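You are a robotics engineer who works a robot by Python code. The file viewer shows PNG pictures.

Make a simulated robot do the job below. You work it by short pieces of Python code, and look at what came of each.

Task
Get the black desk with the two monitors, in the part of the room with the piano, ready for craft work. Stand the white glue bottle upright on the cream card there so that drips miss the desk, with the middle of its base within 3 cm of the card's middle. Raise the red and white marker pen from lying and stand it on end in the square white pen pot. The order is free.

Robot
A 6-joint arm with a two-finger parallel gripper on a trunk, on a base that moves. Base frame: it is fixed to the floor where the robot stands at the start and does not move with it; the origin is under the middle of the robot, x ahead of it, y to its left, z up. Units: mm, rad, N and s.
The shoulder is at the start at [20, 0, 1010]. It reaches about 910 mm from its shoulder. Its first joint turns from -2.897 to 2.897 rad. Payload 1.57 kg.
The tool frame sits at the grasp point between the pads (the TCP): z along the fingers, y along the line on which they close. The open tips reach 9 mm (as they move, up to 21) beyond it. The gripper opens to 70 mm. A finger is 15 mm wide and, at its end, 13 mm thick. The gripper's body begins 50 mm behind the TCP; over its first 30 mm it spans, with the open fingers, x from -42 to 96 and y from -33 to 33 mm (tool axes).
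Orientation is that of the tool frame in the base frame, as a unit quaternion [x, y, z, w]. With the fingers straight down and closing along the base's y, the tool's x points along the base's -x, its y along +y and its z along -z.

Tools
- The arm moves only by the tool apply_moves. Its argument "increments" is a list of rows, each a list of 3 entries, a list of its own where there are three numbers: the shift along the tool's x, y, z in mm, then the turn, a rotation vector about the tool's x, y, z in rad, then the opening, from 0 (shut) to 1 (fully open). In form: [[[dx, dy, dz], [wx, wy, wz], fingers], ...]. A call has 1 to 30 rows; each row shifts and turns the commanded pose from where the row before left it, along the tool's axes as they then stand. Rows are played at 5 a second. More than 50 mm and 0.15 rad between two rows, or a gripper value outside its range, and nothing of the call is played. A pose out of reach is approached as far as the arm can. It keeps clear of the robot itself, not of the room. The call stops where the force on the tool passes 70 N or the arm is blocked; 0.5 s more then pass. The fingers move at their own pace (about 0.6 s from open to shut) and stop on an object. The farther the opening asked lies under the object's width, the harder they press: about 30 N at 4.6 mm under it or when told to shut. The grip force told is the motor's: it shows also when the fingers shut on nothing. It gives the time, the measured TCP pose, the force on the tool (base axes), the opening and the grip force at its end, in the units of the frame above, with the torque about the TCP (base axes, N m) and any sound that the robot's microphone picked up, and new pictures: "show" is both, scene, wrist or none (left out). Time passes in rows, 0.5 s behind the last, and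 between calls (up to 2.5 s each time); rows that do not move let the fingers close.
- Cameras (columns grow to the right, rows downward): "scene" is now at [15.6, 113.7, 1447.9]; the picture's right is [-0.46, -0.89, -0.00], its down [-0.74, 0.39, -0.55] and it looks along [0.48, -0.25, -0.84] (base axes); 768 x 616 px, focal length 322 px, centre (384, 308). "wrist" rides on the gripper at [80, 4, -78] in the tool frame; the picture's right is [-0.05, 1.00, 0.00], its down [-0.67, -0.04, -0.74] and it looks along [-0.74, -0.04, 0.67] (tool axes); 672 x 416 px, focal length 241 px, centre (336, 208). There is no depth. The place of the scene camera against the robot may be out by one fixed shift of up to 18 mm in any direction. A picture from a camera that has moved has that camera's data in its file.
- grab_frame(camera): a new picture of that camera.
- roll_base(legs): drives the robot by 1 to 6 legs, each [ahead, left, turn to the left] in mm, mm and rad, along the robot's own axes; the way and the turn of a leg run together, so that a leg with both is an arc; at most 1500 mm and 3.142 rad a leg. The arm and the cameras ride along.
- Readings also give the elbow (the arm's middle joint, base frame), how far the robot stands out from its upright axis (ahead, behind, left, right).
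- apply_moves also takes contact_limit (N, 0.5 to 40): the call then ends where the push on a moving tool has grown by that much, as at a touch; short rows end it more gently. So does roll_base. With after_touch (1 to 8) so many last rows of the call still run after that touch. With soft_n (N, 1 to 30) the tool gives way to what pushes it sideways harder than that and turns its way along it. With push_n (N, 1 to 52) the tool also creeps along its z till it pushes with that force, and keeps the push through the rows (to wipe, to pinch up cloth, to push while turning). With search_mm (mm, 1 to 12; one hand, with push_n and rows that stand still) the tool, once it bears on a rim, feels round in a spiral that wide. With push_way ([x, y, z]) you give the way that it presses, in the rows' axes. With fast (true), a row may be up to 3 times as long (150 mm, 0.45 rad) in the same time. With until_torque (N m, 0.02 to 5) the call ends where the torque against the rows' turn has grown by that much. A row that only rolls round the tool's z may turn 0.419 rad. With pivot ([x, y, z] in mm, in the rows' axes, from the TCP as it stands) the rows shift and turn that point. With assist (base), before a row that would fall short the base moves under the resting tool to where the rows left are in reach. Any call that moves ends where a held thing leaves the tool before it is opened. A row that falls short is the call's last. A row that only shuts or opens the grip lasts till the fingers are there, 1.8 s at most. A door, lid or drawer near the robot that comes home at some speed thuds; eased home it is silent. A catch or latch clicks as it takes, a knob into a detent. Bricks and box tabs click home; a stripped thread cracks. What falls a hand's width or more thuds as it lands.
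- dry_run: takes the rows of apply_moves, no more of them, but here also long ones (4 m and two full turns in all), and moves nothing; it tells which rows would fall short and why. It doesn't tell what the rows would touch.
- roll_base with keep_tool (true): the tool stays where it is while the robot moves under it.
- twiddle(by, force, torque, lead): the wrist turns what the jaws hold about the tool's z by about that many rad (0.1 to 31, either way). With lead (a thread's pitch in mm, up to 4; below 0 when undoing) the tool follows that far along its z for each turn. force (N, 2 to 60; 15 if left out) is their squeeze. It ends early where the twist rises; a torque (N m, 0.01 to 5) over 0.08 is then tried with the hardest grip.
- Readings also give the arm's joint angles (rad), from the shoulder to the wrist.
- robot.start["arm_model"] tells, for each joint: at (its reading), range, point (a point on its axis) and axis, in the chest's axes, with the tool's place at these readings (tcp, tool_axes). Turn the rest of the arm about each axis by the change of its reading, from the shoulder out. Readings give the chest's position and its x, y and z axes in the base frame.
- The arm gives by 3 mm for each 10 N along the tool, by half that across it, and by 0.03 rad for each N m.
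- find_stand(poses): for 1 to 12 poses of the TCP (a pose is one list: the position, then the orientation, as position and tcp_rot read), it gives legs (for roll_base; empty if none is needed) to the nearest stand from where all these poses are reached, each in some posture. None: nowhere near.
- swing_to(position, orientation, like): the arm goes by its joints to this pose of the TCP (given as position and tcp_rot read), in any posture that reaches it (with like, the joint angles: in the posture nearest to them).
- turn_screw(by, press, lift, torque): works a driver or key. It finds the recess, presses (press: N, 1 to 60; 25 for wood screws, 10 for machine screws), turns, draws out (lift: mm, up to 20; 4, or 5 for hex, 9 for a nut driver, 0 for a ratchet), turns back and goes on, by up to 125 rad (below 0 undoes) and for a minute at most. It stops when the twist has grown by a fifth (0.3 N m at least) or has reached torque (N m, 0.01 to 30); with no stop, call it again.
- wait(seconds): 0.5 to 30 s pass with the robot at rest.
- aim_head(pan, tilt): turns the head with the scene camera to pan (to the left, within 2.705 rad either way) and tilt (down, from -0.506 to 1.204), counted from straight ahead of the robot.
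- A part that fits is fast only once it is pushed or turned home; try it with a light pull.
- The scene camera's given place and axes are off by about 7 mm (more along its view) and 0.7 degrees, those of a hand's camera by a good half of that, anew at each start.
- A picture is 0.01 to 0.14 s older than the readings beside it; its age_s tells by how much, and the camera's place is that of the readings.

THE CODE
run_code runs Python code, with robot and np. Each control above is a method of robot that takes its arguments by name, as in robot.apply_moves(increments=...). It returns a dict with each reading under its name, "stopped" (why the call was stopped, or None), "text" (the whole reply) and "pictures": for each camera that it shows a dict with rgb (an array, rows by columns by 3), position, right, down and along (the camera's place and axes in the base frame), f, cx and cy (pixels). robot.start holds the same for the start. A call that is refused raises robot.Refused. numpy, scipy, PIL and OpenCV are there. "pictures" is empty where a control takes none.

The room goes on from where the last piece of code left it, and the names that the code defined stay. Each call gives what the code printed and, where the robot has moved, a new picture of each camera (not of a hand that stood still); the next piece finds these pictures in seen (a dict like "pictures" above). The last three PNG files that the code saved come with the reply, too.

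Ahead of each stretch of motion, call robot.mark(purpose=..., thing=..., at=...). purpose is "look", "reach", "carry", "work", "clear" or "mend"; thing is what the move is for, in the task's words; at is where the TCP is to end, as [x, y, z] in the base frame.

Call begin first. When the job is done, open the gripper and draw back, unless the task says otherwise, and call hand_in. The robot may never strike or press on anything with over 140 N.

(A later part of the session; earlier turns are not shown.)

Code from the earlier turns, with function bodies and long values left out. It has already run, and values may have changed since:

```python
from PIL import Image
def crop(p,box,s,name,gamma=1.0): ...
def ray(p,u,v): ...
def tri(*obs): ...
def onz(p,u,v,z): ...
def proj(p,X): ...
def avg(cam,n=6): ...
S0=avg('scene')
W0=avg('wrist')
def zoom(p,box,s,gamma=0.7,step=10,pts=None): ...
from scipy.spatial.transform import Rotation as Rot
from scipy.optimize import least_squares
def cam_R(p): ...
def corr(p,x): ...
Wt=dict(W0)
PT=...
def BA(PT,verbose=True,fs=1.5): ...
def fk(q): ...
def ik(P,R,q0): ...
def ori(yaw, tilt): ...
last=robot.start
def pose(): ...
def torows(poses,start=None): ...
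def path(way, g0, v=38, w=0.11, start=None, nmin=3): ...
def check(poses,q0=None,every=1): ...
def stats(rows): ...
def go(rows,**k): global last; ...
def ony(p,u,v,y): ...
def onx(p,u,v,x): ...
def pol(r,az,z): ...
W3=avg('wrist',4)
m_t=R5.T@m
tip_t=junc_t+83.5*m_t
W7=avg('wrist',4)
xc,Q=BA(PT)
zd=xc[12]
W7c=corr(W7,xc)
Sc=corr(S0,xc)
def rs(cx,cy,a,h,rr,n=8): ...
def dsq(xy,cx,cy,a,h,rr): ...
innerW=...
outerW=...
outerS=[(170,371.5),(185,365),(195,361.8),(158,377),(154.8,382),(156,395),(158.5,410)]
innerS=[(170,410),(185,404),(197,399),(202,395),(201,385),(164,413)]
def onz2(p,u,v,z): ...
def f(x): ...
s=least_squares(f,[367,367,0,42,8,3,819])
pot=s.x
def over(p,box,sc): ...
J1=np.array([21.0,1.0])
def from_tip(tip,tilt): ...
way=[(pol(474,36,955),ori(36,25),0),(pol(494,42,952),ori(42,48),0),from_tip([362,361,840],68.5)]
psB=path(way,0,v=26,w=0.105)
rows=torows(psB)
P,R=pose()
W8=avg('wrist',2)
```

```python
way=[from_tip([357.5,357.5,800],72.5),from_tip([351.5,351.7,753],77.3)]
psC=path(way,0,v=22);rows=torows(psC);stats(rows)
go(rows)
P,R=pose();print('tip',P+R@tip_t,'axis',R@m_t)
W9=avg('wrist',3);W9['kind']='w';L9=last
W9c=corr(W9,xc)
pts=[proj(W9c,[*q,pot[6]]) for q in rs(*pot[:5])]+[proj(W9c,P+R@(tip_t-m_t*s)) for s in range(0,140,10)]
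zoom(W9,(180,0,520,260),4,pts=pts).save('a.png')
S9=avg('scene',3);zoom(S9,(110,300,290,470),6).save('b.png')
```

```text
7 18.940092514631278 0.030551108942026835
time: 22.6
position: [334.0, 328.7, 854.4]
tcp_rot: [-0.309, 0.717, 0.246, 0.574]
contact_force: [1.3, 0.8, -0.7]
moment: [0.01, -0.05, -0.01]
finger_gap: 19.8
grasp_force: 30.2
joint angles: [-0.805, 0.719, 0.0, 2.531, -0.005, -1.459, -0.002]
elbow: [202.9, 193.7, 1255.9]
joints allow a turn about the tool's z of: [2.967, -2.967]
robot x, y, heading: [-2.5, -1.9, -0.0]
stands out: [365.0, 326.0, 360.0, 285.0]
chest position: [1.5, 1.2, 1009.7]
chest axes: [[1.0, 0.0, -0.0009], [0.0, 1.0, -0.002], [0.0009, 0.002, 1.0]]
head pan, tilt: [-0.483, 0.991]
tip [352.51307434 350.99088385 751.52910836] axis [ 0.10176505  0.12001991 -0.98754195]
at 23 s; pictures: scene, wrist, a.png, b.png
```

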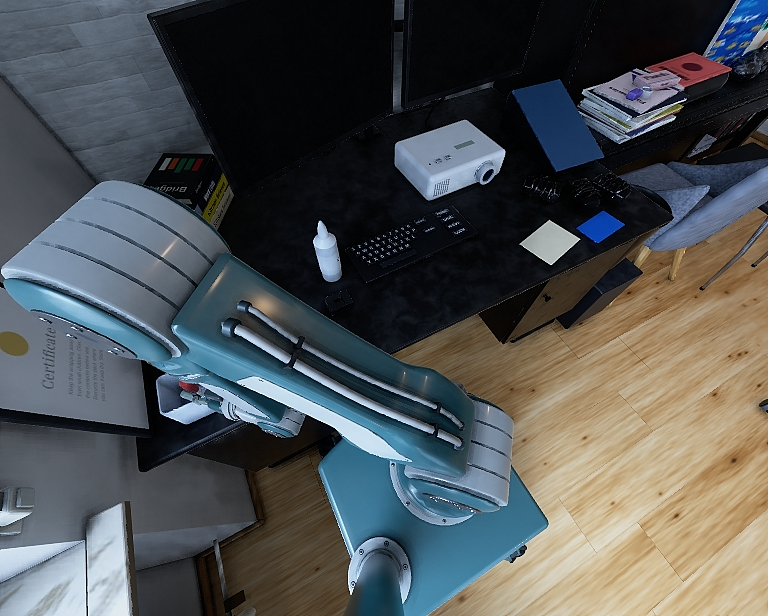

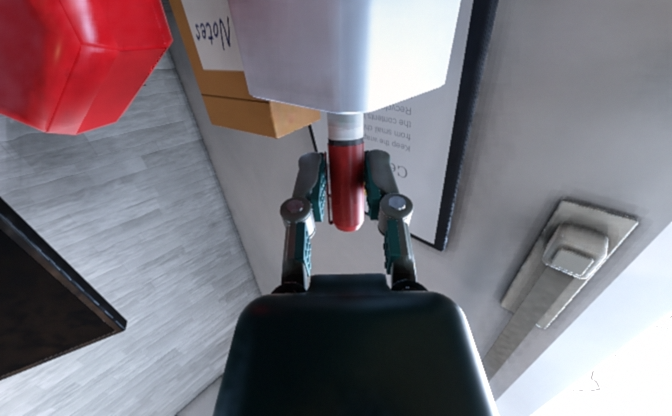

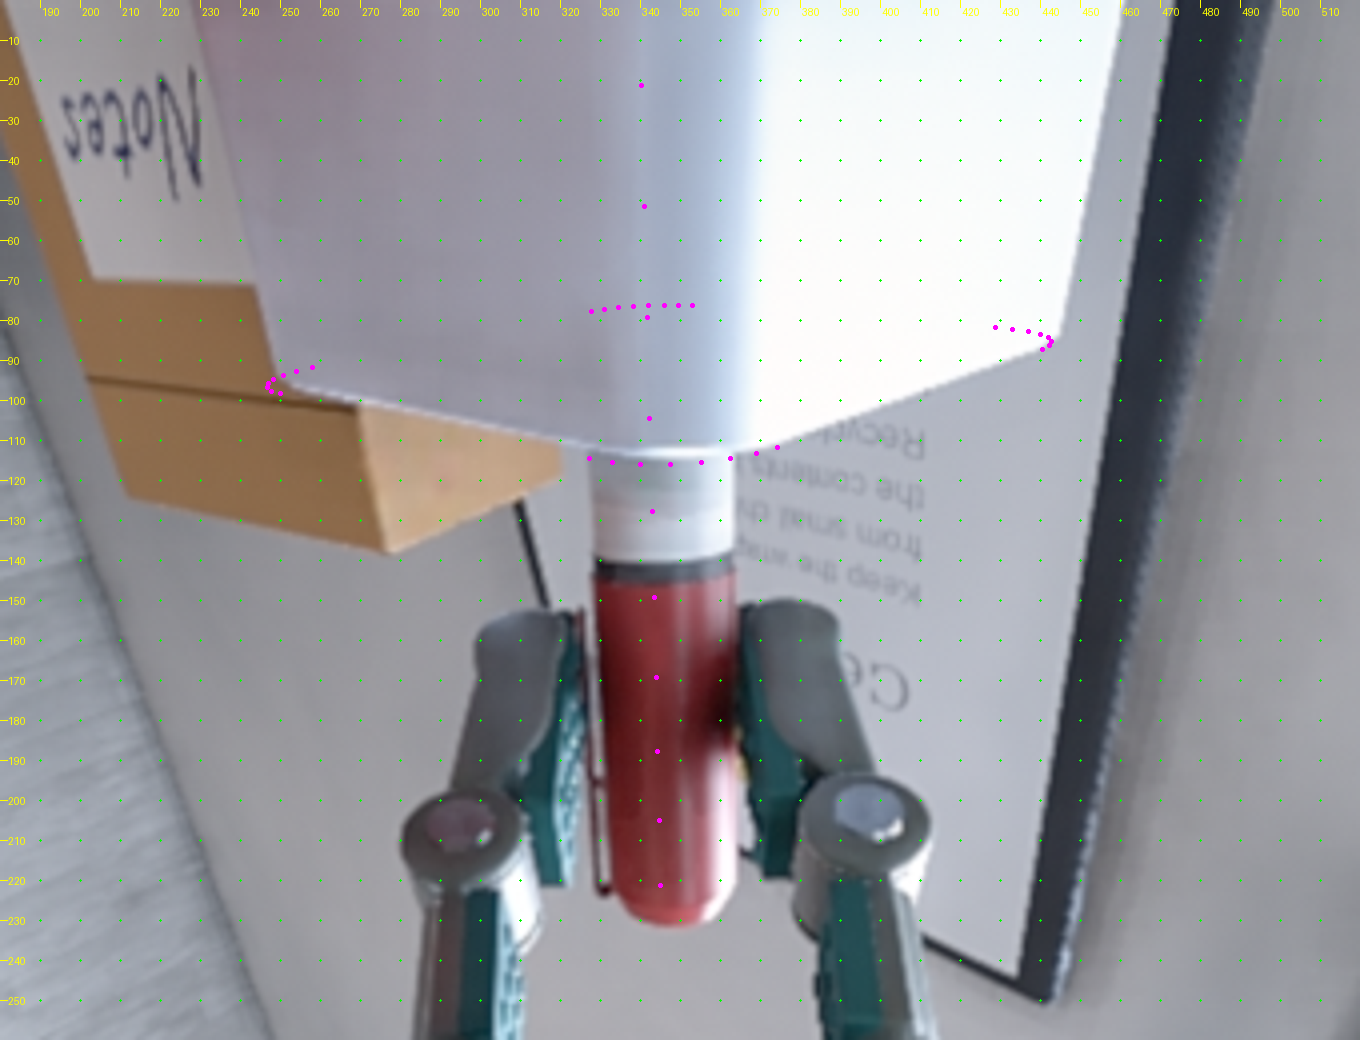

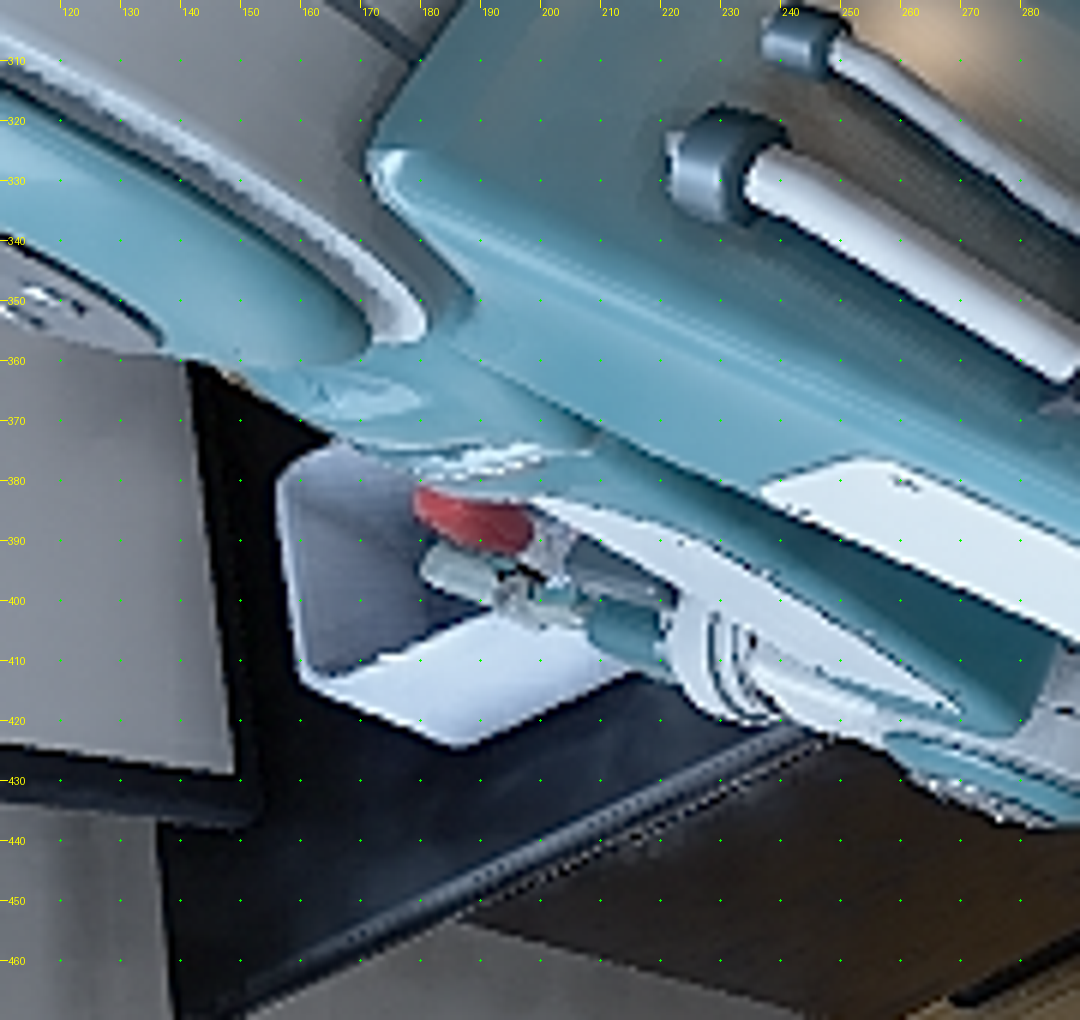

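```python
P,R=pose()
go(torows([(P+[0,0,-dz],R,0) for dz in (4,7,9,11,13,15,17)]),contact_limit=2.5)
P,R=pose();print('tip',P+R@tip_t,'axis',R@m_t)
W10=avg('wrist',3);W10['kind']='w';L10=last
zoom(W10,(220,60,470,250),5).save('a.png')
```

```text
time: 24.2
position: [334.5, 329.4, 844.2]
tcp_rot: [-0.307, 0.717, 0.245, 0.575]
contact_force: [0.0, -0.3, -0.2]
moment: [-0.01, -0.01, 0.0]
finger_gap: 19.8
grasp_force: 30.3
joint angles: [-0.806, 0.754, 0.0, 2.517, -0.003, -1.48, -0.002]
elbow: [213.5, 197.7, 1249.6]
joints allow a turn about the tool's z of: [2.967, -2.967]
robot x, y, heading: [-2.5, -1.9, -0.0]
stands out: [365.0, 326.0, 360.0, 285.0]
chest position: [1.5, 1.2, 1009.7]
chest axes: [[1.0, 0.0, -0.0009], [0.0, 1.0, -0.0019], [0.0009, 0.0019, 1.0]]
head pan, tilt: [-0.483, 0.991]
stopped in row 5: the force on the tool changed by as much as was asked; the commanded pose now lies on the row's line, as far along as the tool got
tip [353.22370682 351.75921161 741.38207242] axis [ 0.10336405  0.12101962 -0.98725383]
at 24 s; pictures: scene, wrist, a.png
```

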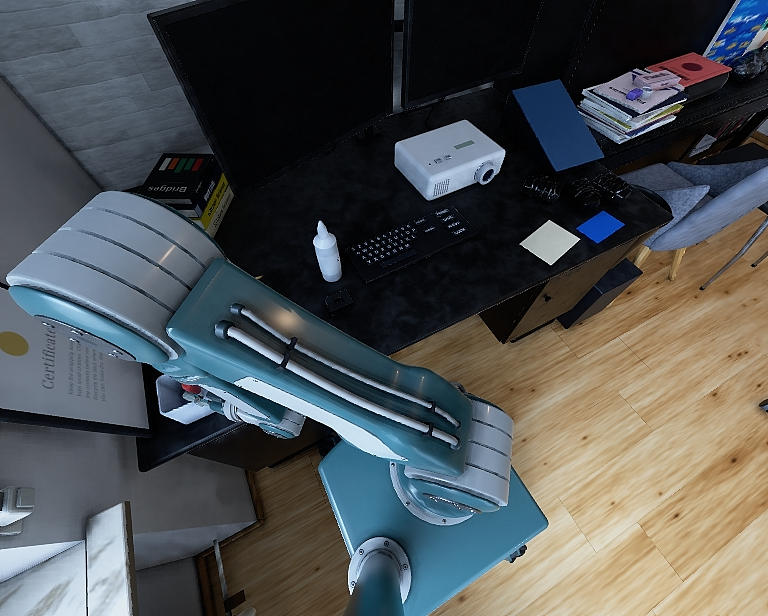

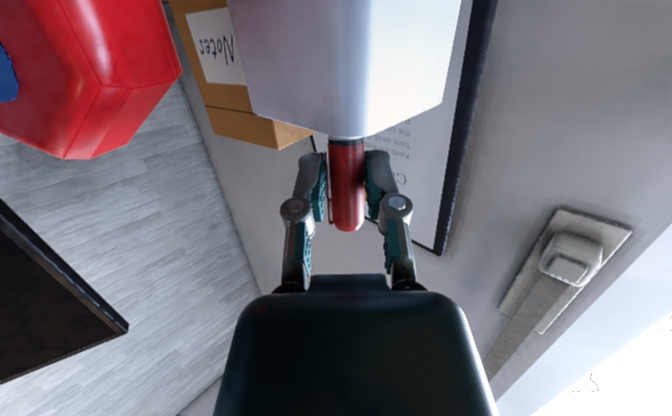

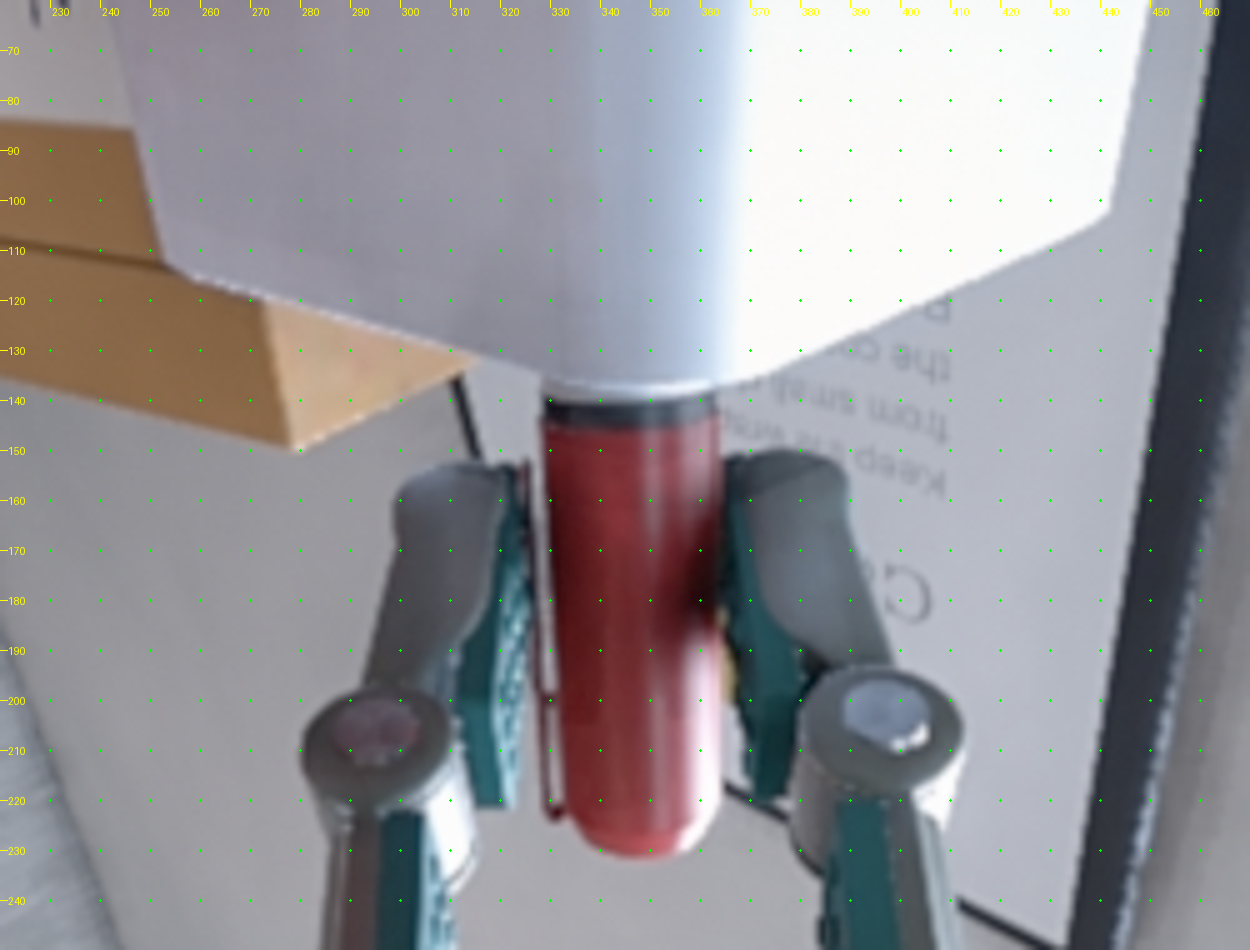

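```python
Sc=corr(S0,xc);W3c=corr(W3,xc);W0c=corr(W0,xc);W7c=corr(W7,xc)
def axdist(p,u,v,c):
    o,d=ray(p,u,v);n=np.array([-d[1],d[0]])/np.hypot(d[0],d[1]);t=((c-o[:2])@d[:2])/(d[:2]@d[:2])
    return (c-o[:2])@n, o[2]+t*d[2]
c=np.array([551.6,-13.5])
for p,L in [(Sc,[(311.8,241),(335,239),(321.5,275),(341,273)]),(W3c,[(456,226),(490,205),(521,296),(584,268),(560,313),(586,294)]),(W0c,[(491,218),(518,208),(520,269),(554,259)])]:
    print([np.round(axdist(p,*uv,c),1).tolist() for uv in L])
prof=[(0,25),(22,25),(96,25),(120,25),(133,11),(160,9.5),(188,3)]
def ring(p): return [proj(p,[c[0]+r*np.cos(t),c[1]+r*np.sin(t),zd+h]) for h,r in prof for t in np.linspace(0,2*np.pi,24,endpoint=False)]
zoom(W3,(440,190,650,370),5,gamma=1.6,pts=ring(W3c)).save('a.png')
zoom(S0,(295,210,360,295),10,gamma=1.2,pts=ring(Sc)).save('b.png')
```

```text
[[-27.3, 873.4], [26.6, 864.4], [-27.4, 743.3], [24.7, 733.2]]
[[23.6, 719.9], [-26.2, 734.7], [24.0, 857.3], [-26.8, 868.1], [11.2, 884.9], [-12.1, 883.3]]
[[27.8, 735.5], [-26.8, 737.5], [26.5, 864.0], [-29.0, 863.6]]
at 24 s; pictures: a.png, b.png
```

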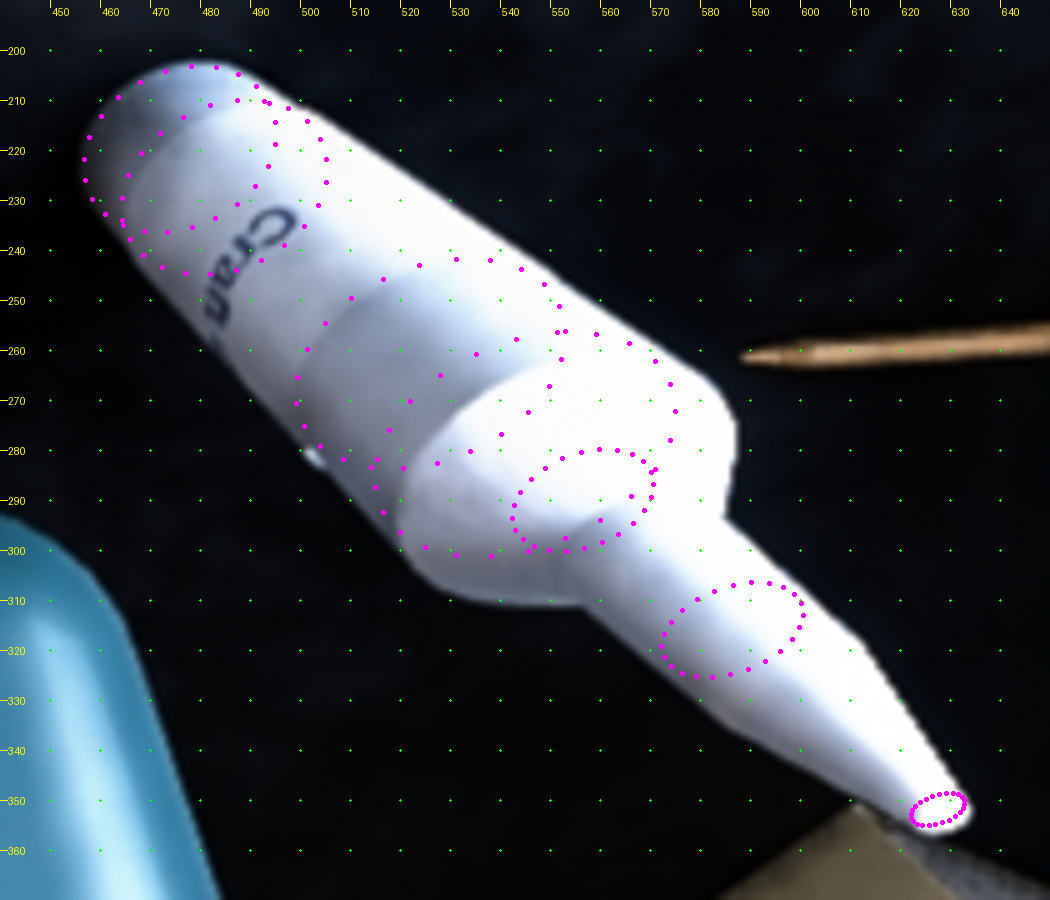

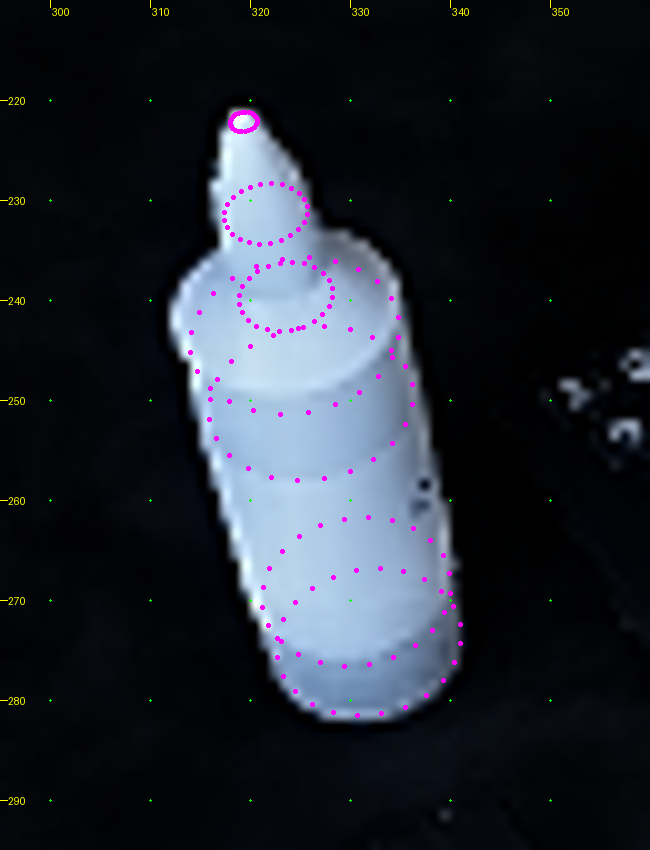

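```python
P,R=pose()
Pup=pol(456,46.4,918)
ps=[(P,R,.6),(P,R,.6)]+path([(P+[0,0,35],ori(46.4,73),.7),(Pup,ori(46.4,66),.85)],.6,v=22)
rows=torows(ps);stats(rows);check(ps,every=3);print(robot.dry_run(increments=rows)['text'])
robot.mark(purpose='clear',thing='red and white marker pen',at=Pup.round(1).tolist())
go(rows)
S11=avg('scene',3);zoom(S11,(110,300,290,470),6).save('b.png')
```

```text
8 18.007063711306294 0.05664030985953099
0 [334. 329. 844.] [-0.81  0.76  0.    2.51  0.   -1.48 -0.  ] 0.0 elb [ 211.  201. 1246.] wr [205. 195. 886.]
3 [334. 329. 864.] [-0.81  0.66  0.    2.54  0.   -1.36 -0.  ] 0.0 elb [ 193.  182. 1273.] wr [207. 196. 914.]
6 [335. 331. 913.] [-0.81  0.39  0.    2.55  0.   -0.97 -0.  ] 0.0 elb [ 139.  124. 1330.] wr [214. 204. 987.]
7 [335. 331. 918.] [-0.81  0.36  0.    2.55  0.   -0.92 -0.  ] 0.0 elb [ 132.  118. 1335.] wr [215. 205. 996.]
every row is in reach
time: 27.2
position: [333.9, 331.9, 917.1]
tcp_rot: [-0.333, 0.77, 0.211, 0.501]
contact_force: [0.4, 0.1, 1.2]
moment: [0.02, 0.01, 0.01]
finger_gap: 59.2
grasp_force: 0.1
joint angles: [-0.812, 0.351, 0.0, 2.555, 0.005, -0.915, -0.01]
elbow: [131.9, 114.5, 1335.5]
joints allow a turn about the tool's z of: [2.967, -2.967]
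robot x, y, heading: [-2.5, -1.9, -0.0]
stands out: [376.0, 326.0, 371.0, 285.0]
chest position: [1.3, 0.9, 1009.7]
chest axes: [[1.0, 0.0, -0.0007], [0.0, 1.0, -0.0017], [0.0007, 0.0017, 1.0]]
head pan, tilt: [-0.483, 0.991]
at 27 s; pictures: scene, wrist, b.png
```

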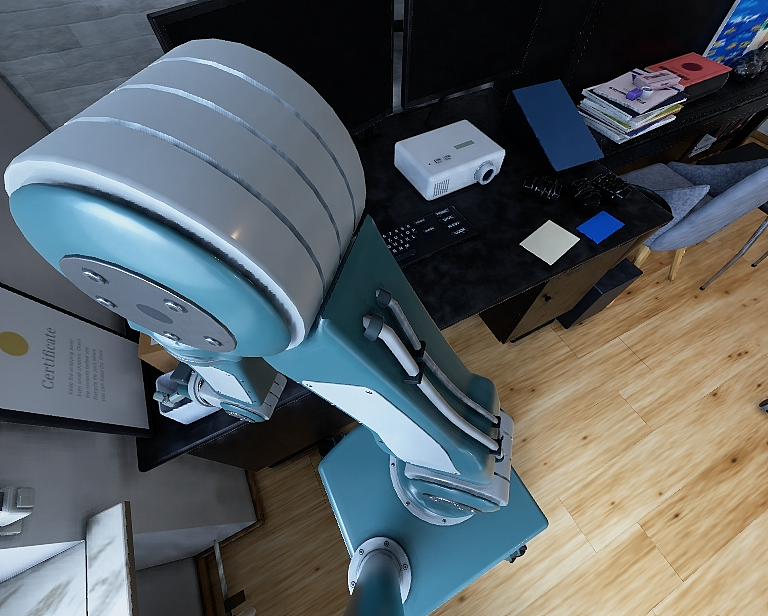

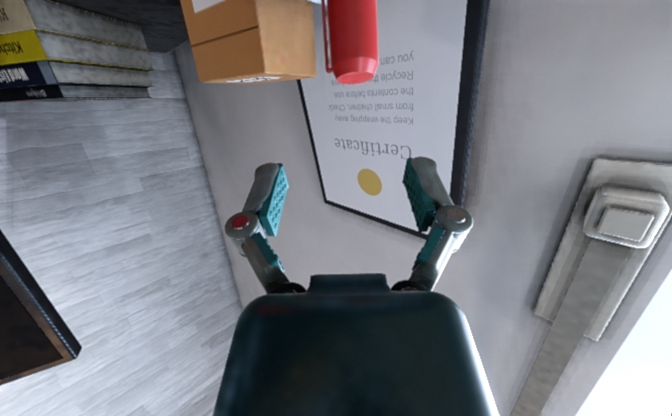

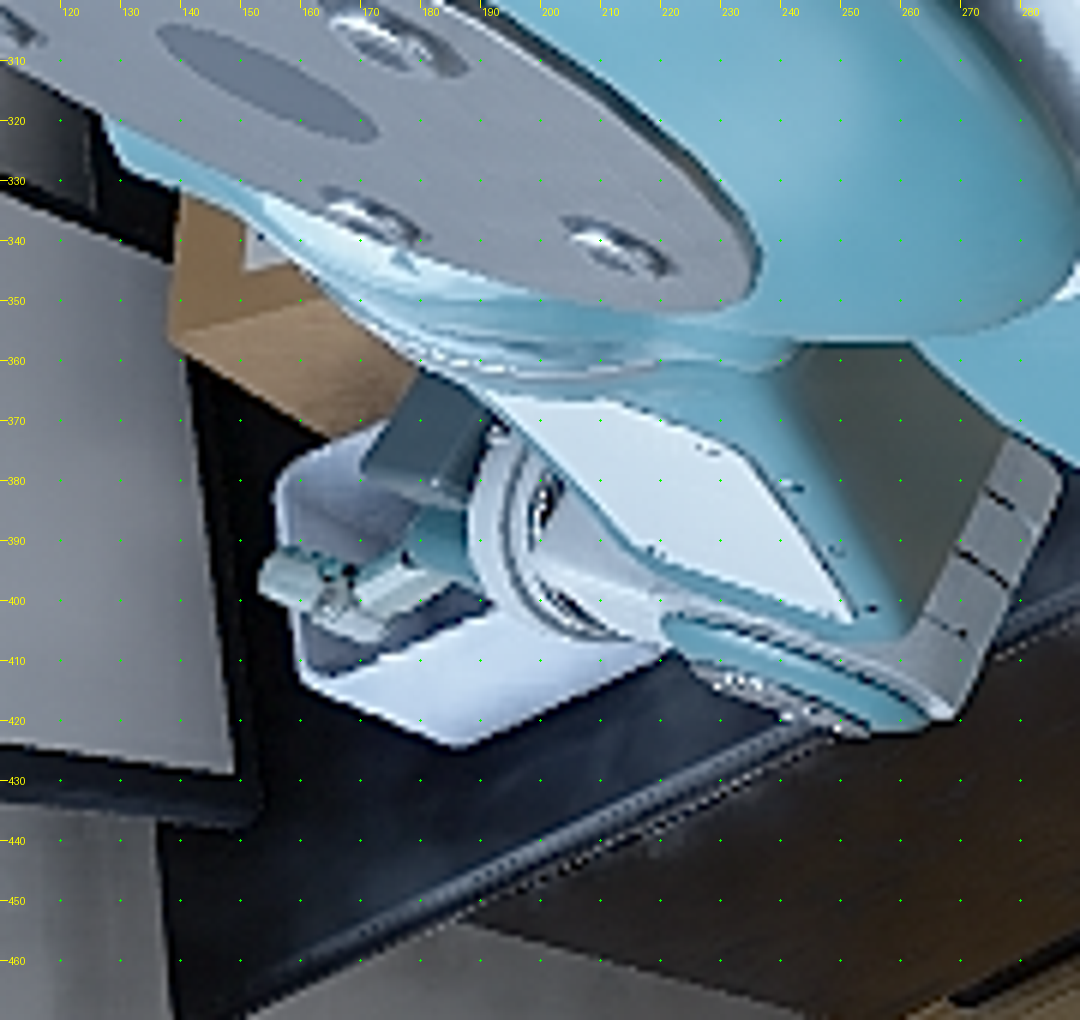

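```python
azg=np.degrees(np.arctan2(c[1]-J1[1],c[0]-J1[0]));Rg=ori(azg,60)
Gg=np.array([c[0],c[1],zd+103]);Pre=Gg-70*Rg[:,2]
way=[(pol(458,33,914),ori(33,63),1.),(pol(460,12,897),ori(12,61),1.),(Pre,Rg,1.)]
ps=path(way,.85,v=42);rows=torows(ps);stats(rows);check(ps,every=2);print(robot.dry_run(increments=rows)['text'])
robot.mark(purpose='reach',thing='white glue bottle',at=Gg.round(1).tolist())
go(rows)
W12=avg('wrist',3);W12['kind']='w';L12=last;W12c=corr(W12,xc)
prof=[(0,26),(103,26),(130,26),(146,11),(190,3)]
zoom(W12,(170,0,510,300),3,gamma=1.3,pts=ring(W12c)).save('a.png')
S12=avg('scene',3);zoom(S12,(125,320,275,450),7).save('b.png')
```

```text
12 39.22565689030399 0.08559048746317195
0 [344. 323. 917.] [-0.79  0.36  0.    2.55  0.01 -0.91 -0.01] 0.0 elb [ 135.  115. 1335.] wr [220. 200. 996.]
2 [390. 272. 915.] [-0.64  0.35  0.    2.53  0.   -0.86 -0.  ] 0.0 elb [ 149.   95. 1336.] wr [ 252.  171. 1000.]
4 [429. 208. 911.] [-0.47  0.36  0.    2.53  0.   -0.83  0.  ] 0.0 elb [ 164.   73. 1336.] wr [278. 131. 999.]
6 [459. 136. 903.] [-0.3   0.38  0.    2.52  0.   -0.83  0.  ] 0.0 elb [ 182.   50. 1332.] wr [299.  86. 994.]
8 [479.  63. 891.] [-0.14  0.42  0.    2.51  0.   -0.84 -0.  ] 0.0 elb [ 199.   25. 1326.] wr [314.  41. 985.]
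10 [490.  -1. 877.] [-0.    0.47  0.    2.48  0.   -0.85 -0.  ] 0.0 elb [ 218.   -0. 1316.] wr [324.   0. 972.]
11 [491. -12. 874.] [ 0.02  0.48  0.    2.47  0.01 -0.86 -0.  ] 0.0 elb [ 221.   -5. 1314.] wr [326.  -7. 969.]
every row is in reach
time: 30.6
position: [493.4, -10.9, 872.1]
tcp_rot: [0.011, 0.868, -0.003, 0.497]
contact_force: [0.8, 1.2, 0.2]
moment: [-0.02, 0.0, 0.02]
finger_gap: 69.6
grasp_force: 0.0
joint angles: [0.03, 0.48, 0.0, 2.468, -0.016, -0.848, 0.012]
elbow: [220.5, -6.9, 1312.8]
joints allow a turn about the tool's z of: [2.967, -2.967]
robot x, y, heading: [-2.5, -1.9, -0.0]
stands out: [505.0, 325.0, 287.0, 285.0]
chest position: [0.8, 1.8, 1009.4]
chest axes: [[1.0, 0.0, -0.0011], [0.0, 1.0, -0.0006], [0.0011, 0.0006, 1.0]]
head pan, tilt: [-0.483, 0.991]
at 31 s; pictures: scene, wrist, a.png, b.png
```

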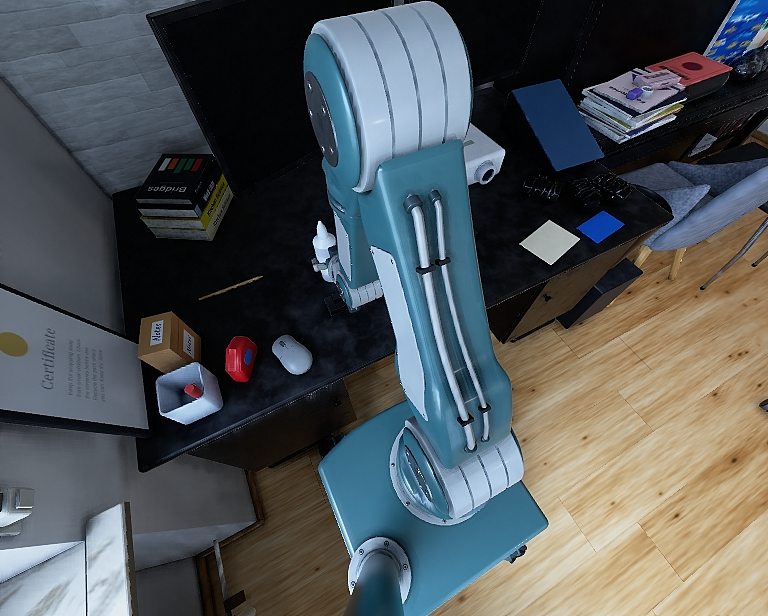

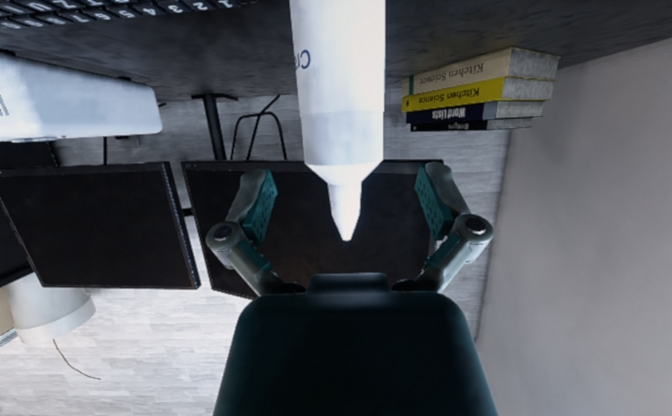

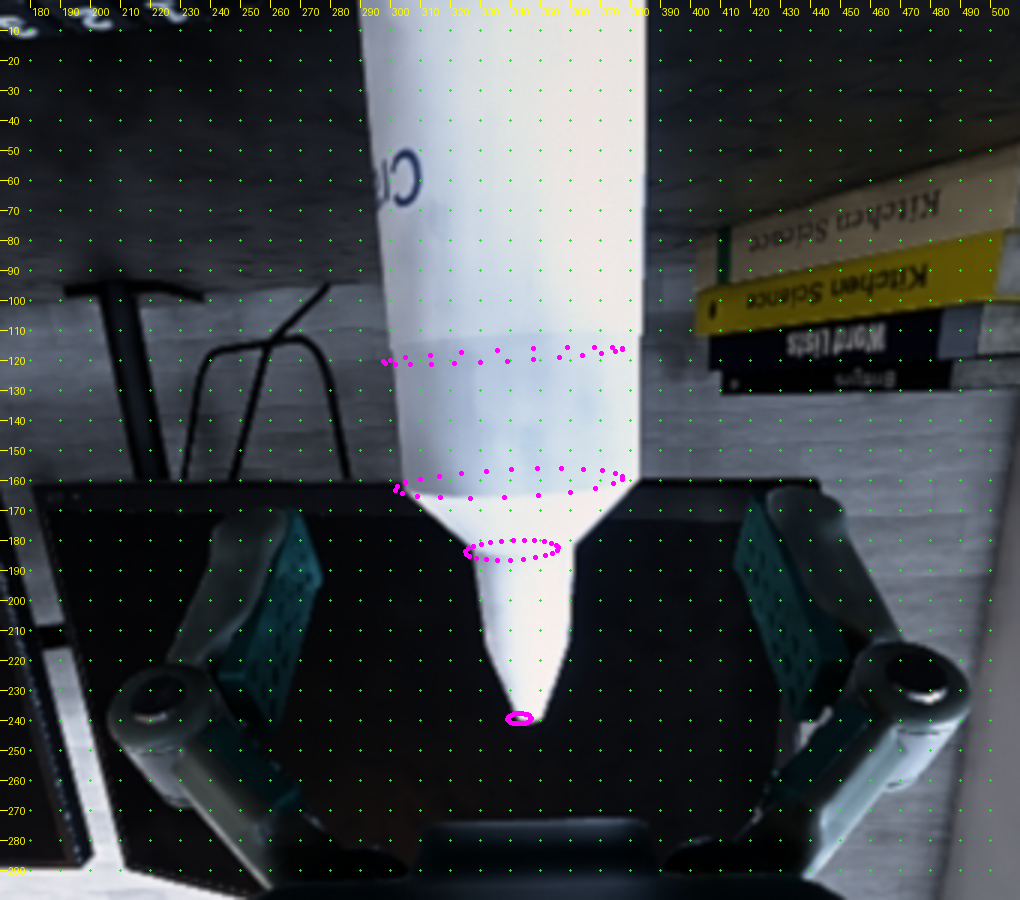

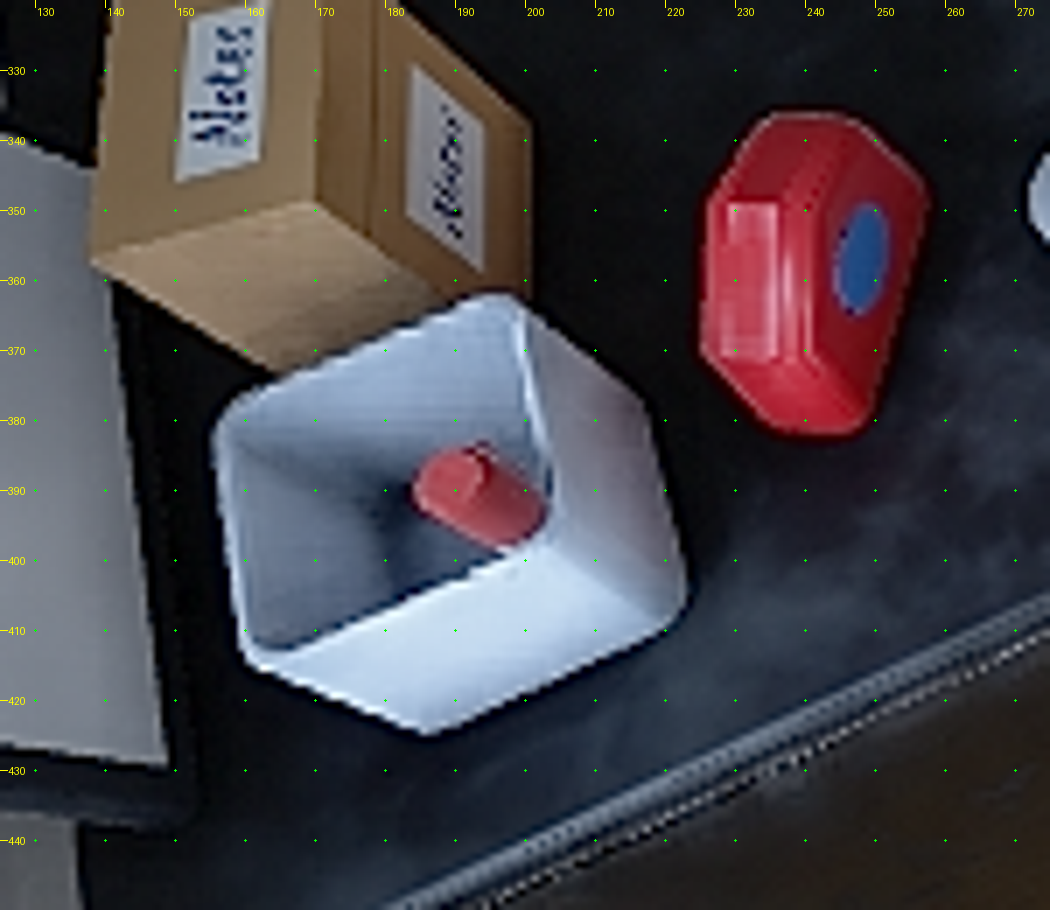

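```python
P,R=pose();wt=corr(Wt,xc);Wq=dict(wt);Wq['position']=P+R@wt['position']
for k in('right','down','along'):Wq[k]=R@wt[k]
e=[axdist(Wq,*uv,c)[0] for uv in [(290.7,10),(385.3,10),(299,105),(384.3,105),(304,160),(383,157)]];print(np.round(e,1))
dy=-np.mean(e);print('dy',dy)
Gg=np.array([c[0]+0.5,c[1]+dy,zd+103]);print(Gg)
ps=path([(Gg,Rg,1.)],1.,v=22)
gb=49.3/70
ps+=[(Gg,Rg,1.),(Gg,Rg,gb),(Gg,Rg,gb)]
rows=torows(ps);stats(rows)
robot.mark(purpose='reach',thing='white glue bottle',at=Gg.round(1).tolist())
go(rows)
W13=avg('wrist',2);W13['kind']='w';L13=last
```

```text
[ 25.8 -28.1  25.9 -28.   25.9 -27.5]
dy 0.993320617893847
[552.1        -12.50667938 838.63867928]
9 16.484505736245648 0.00259121426011849
time: 33.0
position: [551.7, -13.5, 841.6]
tcp_rot: [0.013, 0.865, -0.006, 0.501]
contact_force: [0.0, -0.1, 2.3]
mean force: [-0.07, 0.04, 0.81]
moment: [0.07, 0.0, 0.04]
finger_gap: 51.6
grasp_force: 11.8
joint angles: [0.024, 0.642, 0.0, 2.271, 0.002, -0.824, 0.002]
elbow: [268.2, -6.7, 1279.7]
joints allow a turn about the tool's z of: [2.967, -2.967]
robot x, y, heading: [-2.5, -1.9, -0.0]
stands out: [571.0, 325.0, 287.0, 285.0]
chest position: [0.9, 1.8, 1009.4]
chest axes: [[1.0, 0.0, -0.0012], [0.0, 1.0, -0.0006], [0.0012, 0.0006, 1.0]]
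head pan, tilt: [-0.483, 0.991]
at 33 s; pictures: scene, wrist
```

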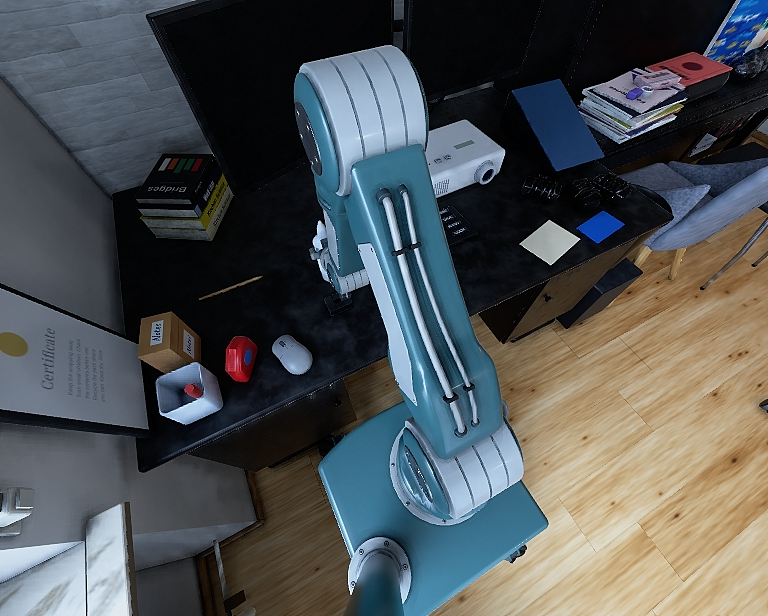

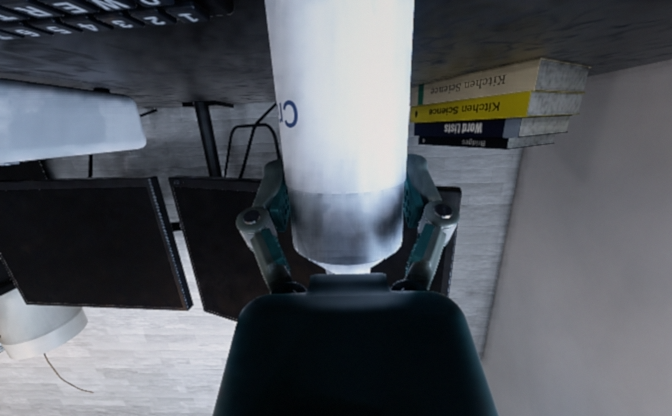

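```python
P,R=pose();Pg=P.copy();Rgm=R.copy()
card=np.mean([Q[k] for k in('cardL','cardT','cardN','cardR')],0);print(card)
gb=46.1/70
robot.mark(purpose='carry',thing='white glue bottle',at=[round(card[0],1),round(card[1],1),841])
go(torows([(P,R,gb),(P+[0,0,4],R,gb),(P+[0,0,12],R,gb)]))
W14=avg('wrist',2);W14['kind']='w';L14=last
im=Image.new('RGB',(1320,900));im.paste(zoom(W13,(235,0,455,300),3,gamma=1.2),(0,0));im.paste(zoom(W14,(235,0,455,300),3,gamma=1.2),(660,0));im.save('a.png')
print('projector',onz(Sc,428,200,zd),onz(Sc,485,184,zd+10),'spiral',onz(Sc,545,201,zd),onz(Sc,522,192,zd),onz(Sc,590,208,zd))
```

```text
[ 365.8131923  -613.97529893  736.14261359]
time: 34.3
position: [552.3, -13.0, 850.6]
tcp_rot: [0.014, 0.866, -0.007, 0.499]
contact_force: [0.2, 0.0, -1.7]
moment: [0.0, 0.0, -0.03]
finger_gap: 51.6
grasp_force: 29.4
joint angles: [0.024, 0.611, 0.0, 2.278, 0.002, -0.794, 0.002]
elbow: [259.7, -6.5, 1287.8]
joints allow a turn about the tool's z of: [2.967, -2.967]
robot x, y, heading: [-2.5, -1.9, -0.0]
stands out: [571.0, 325.0, 287.0, 285.0]
chest position: [1.0, 1.8, 1009.4]
chest axes: [[1.0, 0.0, -0.0014], [0.0, 1.0, -0.0007], [0.0014, 0.0007, 1.0]]
head pan, tilt: [-0.483, 0.991]
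projector [ 681.4 -398.8  735.6] [ 649.6 -595.   745.6] spiral [ 502.9 -721.3  735.6] [ 570.5 -685.9  735.6] [ 412.9 -821.3  735.6]
at 34 s; pictures: scene, wrist, a.png
```

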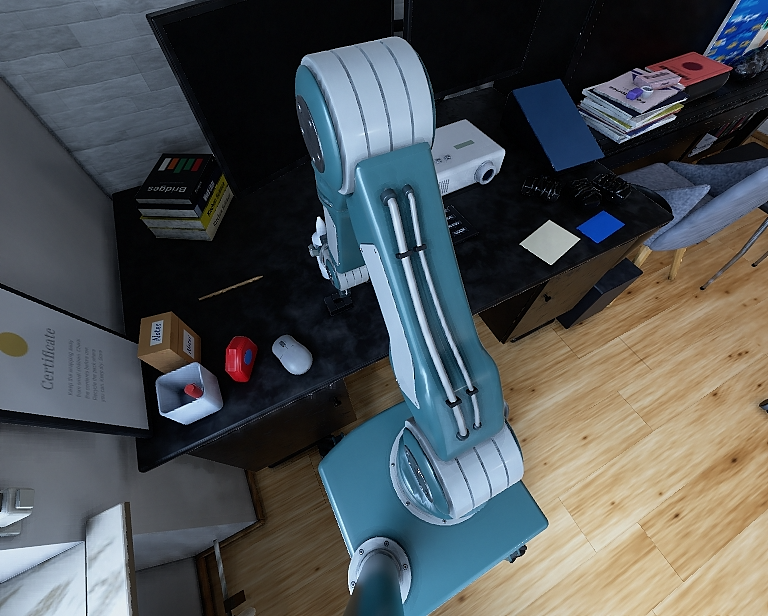

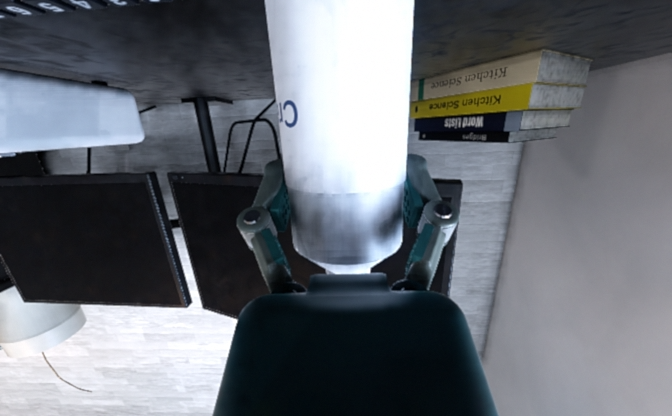

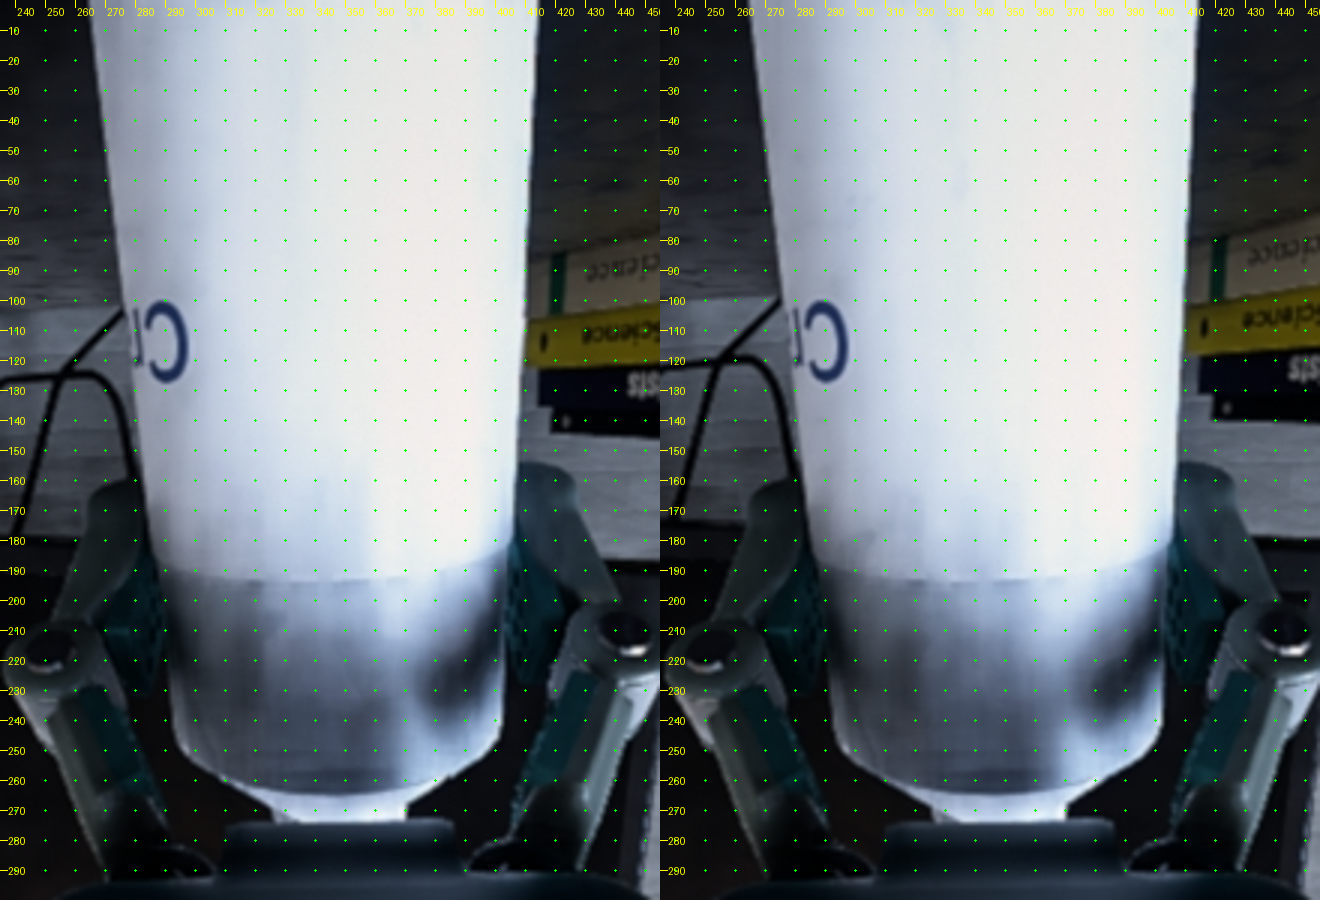

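```python
P,R=pose()
def azof(p): return np.degrees(np.arctan2(p[1]-J1[1],p[0]-J1[0]))
def yawed(p): return Rot.from_euler('z',azof(p)-azof(P),degrees=True).as_matrix()@R
pts=[np.array([548,-40,885.]),np.array([515,-220,905.]),np.array([440,-450,905.]),np.array([373,-597,882.]),np.array([card[0],card[1],848.])]
ps=path([(p,yawed(p),gb) for p in pts],gb,v=38);rows=torows(ps);stats(rows);check(ps,every=3);print(robot.dry_run(increments=rows)['text'])
go(rows)
S15=avg('scene',3);S15['kind']='s';W15=avg('wrist',2);L15=last;S15c=corr(S15,xc)
zoom(S15,(490,170,620,290),8,pts=[proj(S15c,card)]+[proj(S15c,[card[0]+26*np.cos(t),card[1]+26*np.sin(t),744]) for t in np.linspace(0,6.28,16)]).save('a.png')
```

```text
20 41.150549142063774 0.06916003667806696
0 [551. -20. 863.] [ 0.03  0.58  0.    2.28  0.01 -0.76 -0.  ] 0.0 elb [ 250.   -8. 1292.] wr [386. -13. 959.]
3 [ 538. -103.  898.] [ 0.19  0.47  0.    2.3   0.04 -0.68 -0.01] 0.0 elb [ 216.  -37. 1314.] wr [376. -68. 994.]
6 [ 515. -218.  905.] [ 0.41  0.47  0.    2.26  0.01 -0.64 -0.  ] 0.0 elb [ 203.  -80. 1314.] wr [ 365. -151. 1001.]
9 [ 485. -326.  905.] [ 0.61  0.51  0.    2.17 -0.01 -0.59  0.01] 0.0 elb [ 193. -122. 1306.] wr [ 349. -231. 1001.]
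12 [ 447. -431.  905.] [ 0.79  0.58  0.    2.04  0.01 -0.52 -0.  ] 0.0 elb [ 182. -163. 1292.] wr [ 331. -313. 1001.]
15 [ 400. -540.  898.] [ 0.96  0.69  0.    1.85 -0.03 -0.44  0.02] 0.0 elb [ 168. -212. 1266.] wr [ 303. -406.  994.]
18 [ 368. -610.  860.] [ 1.05  0.84  0.    1.67  0.01 -0.42 -0.01] 0.0 elb [ 167. -256. 1223.] wr [ 286. -466.  956.]
19 [ 366. -614.  848.] [ 1.06  0.87  0.    1.66  0.02 -0.43 -0.01] 0.0 elb [ 168. -263. 1214.] wr [ 286. -469.  944.]
every row is in reach
time: 39.4
position: [365.9, -614.4, 848.0]
tcp_rot: [0.442, 0.745, -0.251, 0.432]
contact_force: [1.2, -0.4, -2.0]
moment: [0.0, 0.0, 0.0]
finger_gap: 51.6
grasp_force: 29.0
joint angles: [1.058, 0.866, 0.0, 1.66, 0.002, -0.433, 0.009]
elbow: [169.3, -258.8, 1216.3]
joints allow a turn about the tool's z of: [2.967, -2.967]
robot x, y, heading: [-2.5, -1.9, -0.0]
stands out: [408.0, 326.0, 285.0, 649.0]
chest position: [0.1, -1.3, 1009.0]
chest axes: [[1.0, 0.0, -0.001], [0.0, 1.0, 0.0016], [0.001, -0.0016, 1.0]]
head pan, tilt: [-0.483, 0.991]
at 39 s; pictures: scene, wrist, a.png
```

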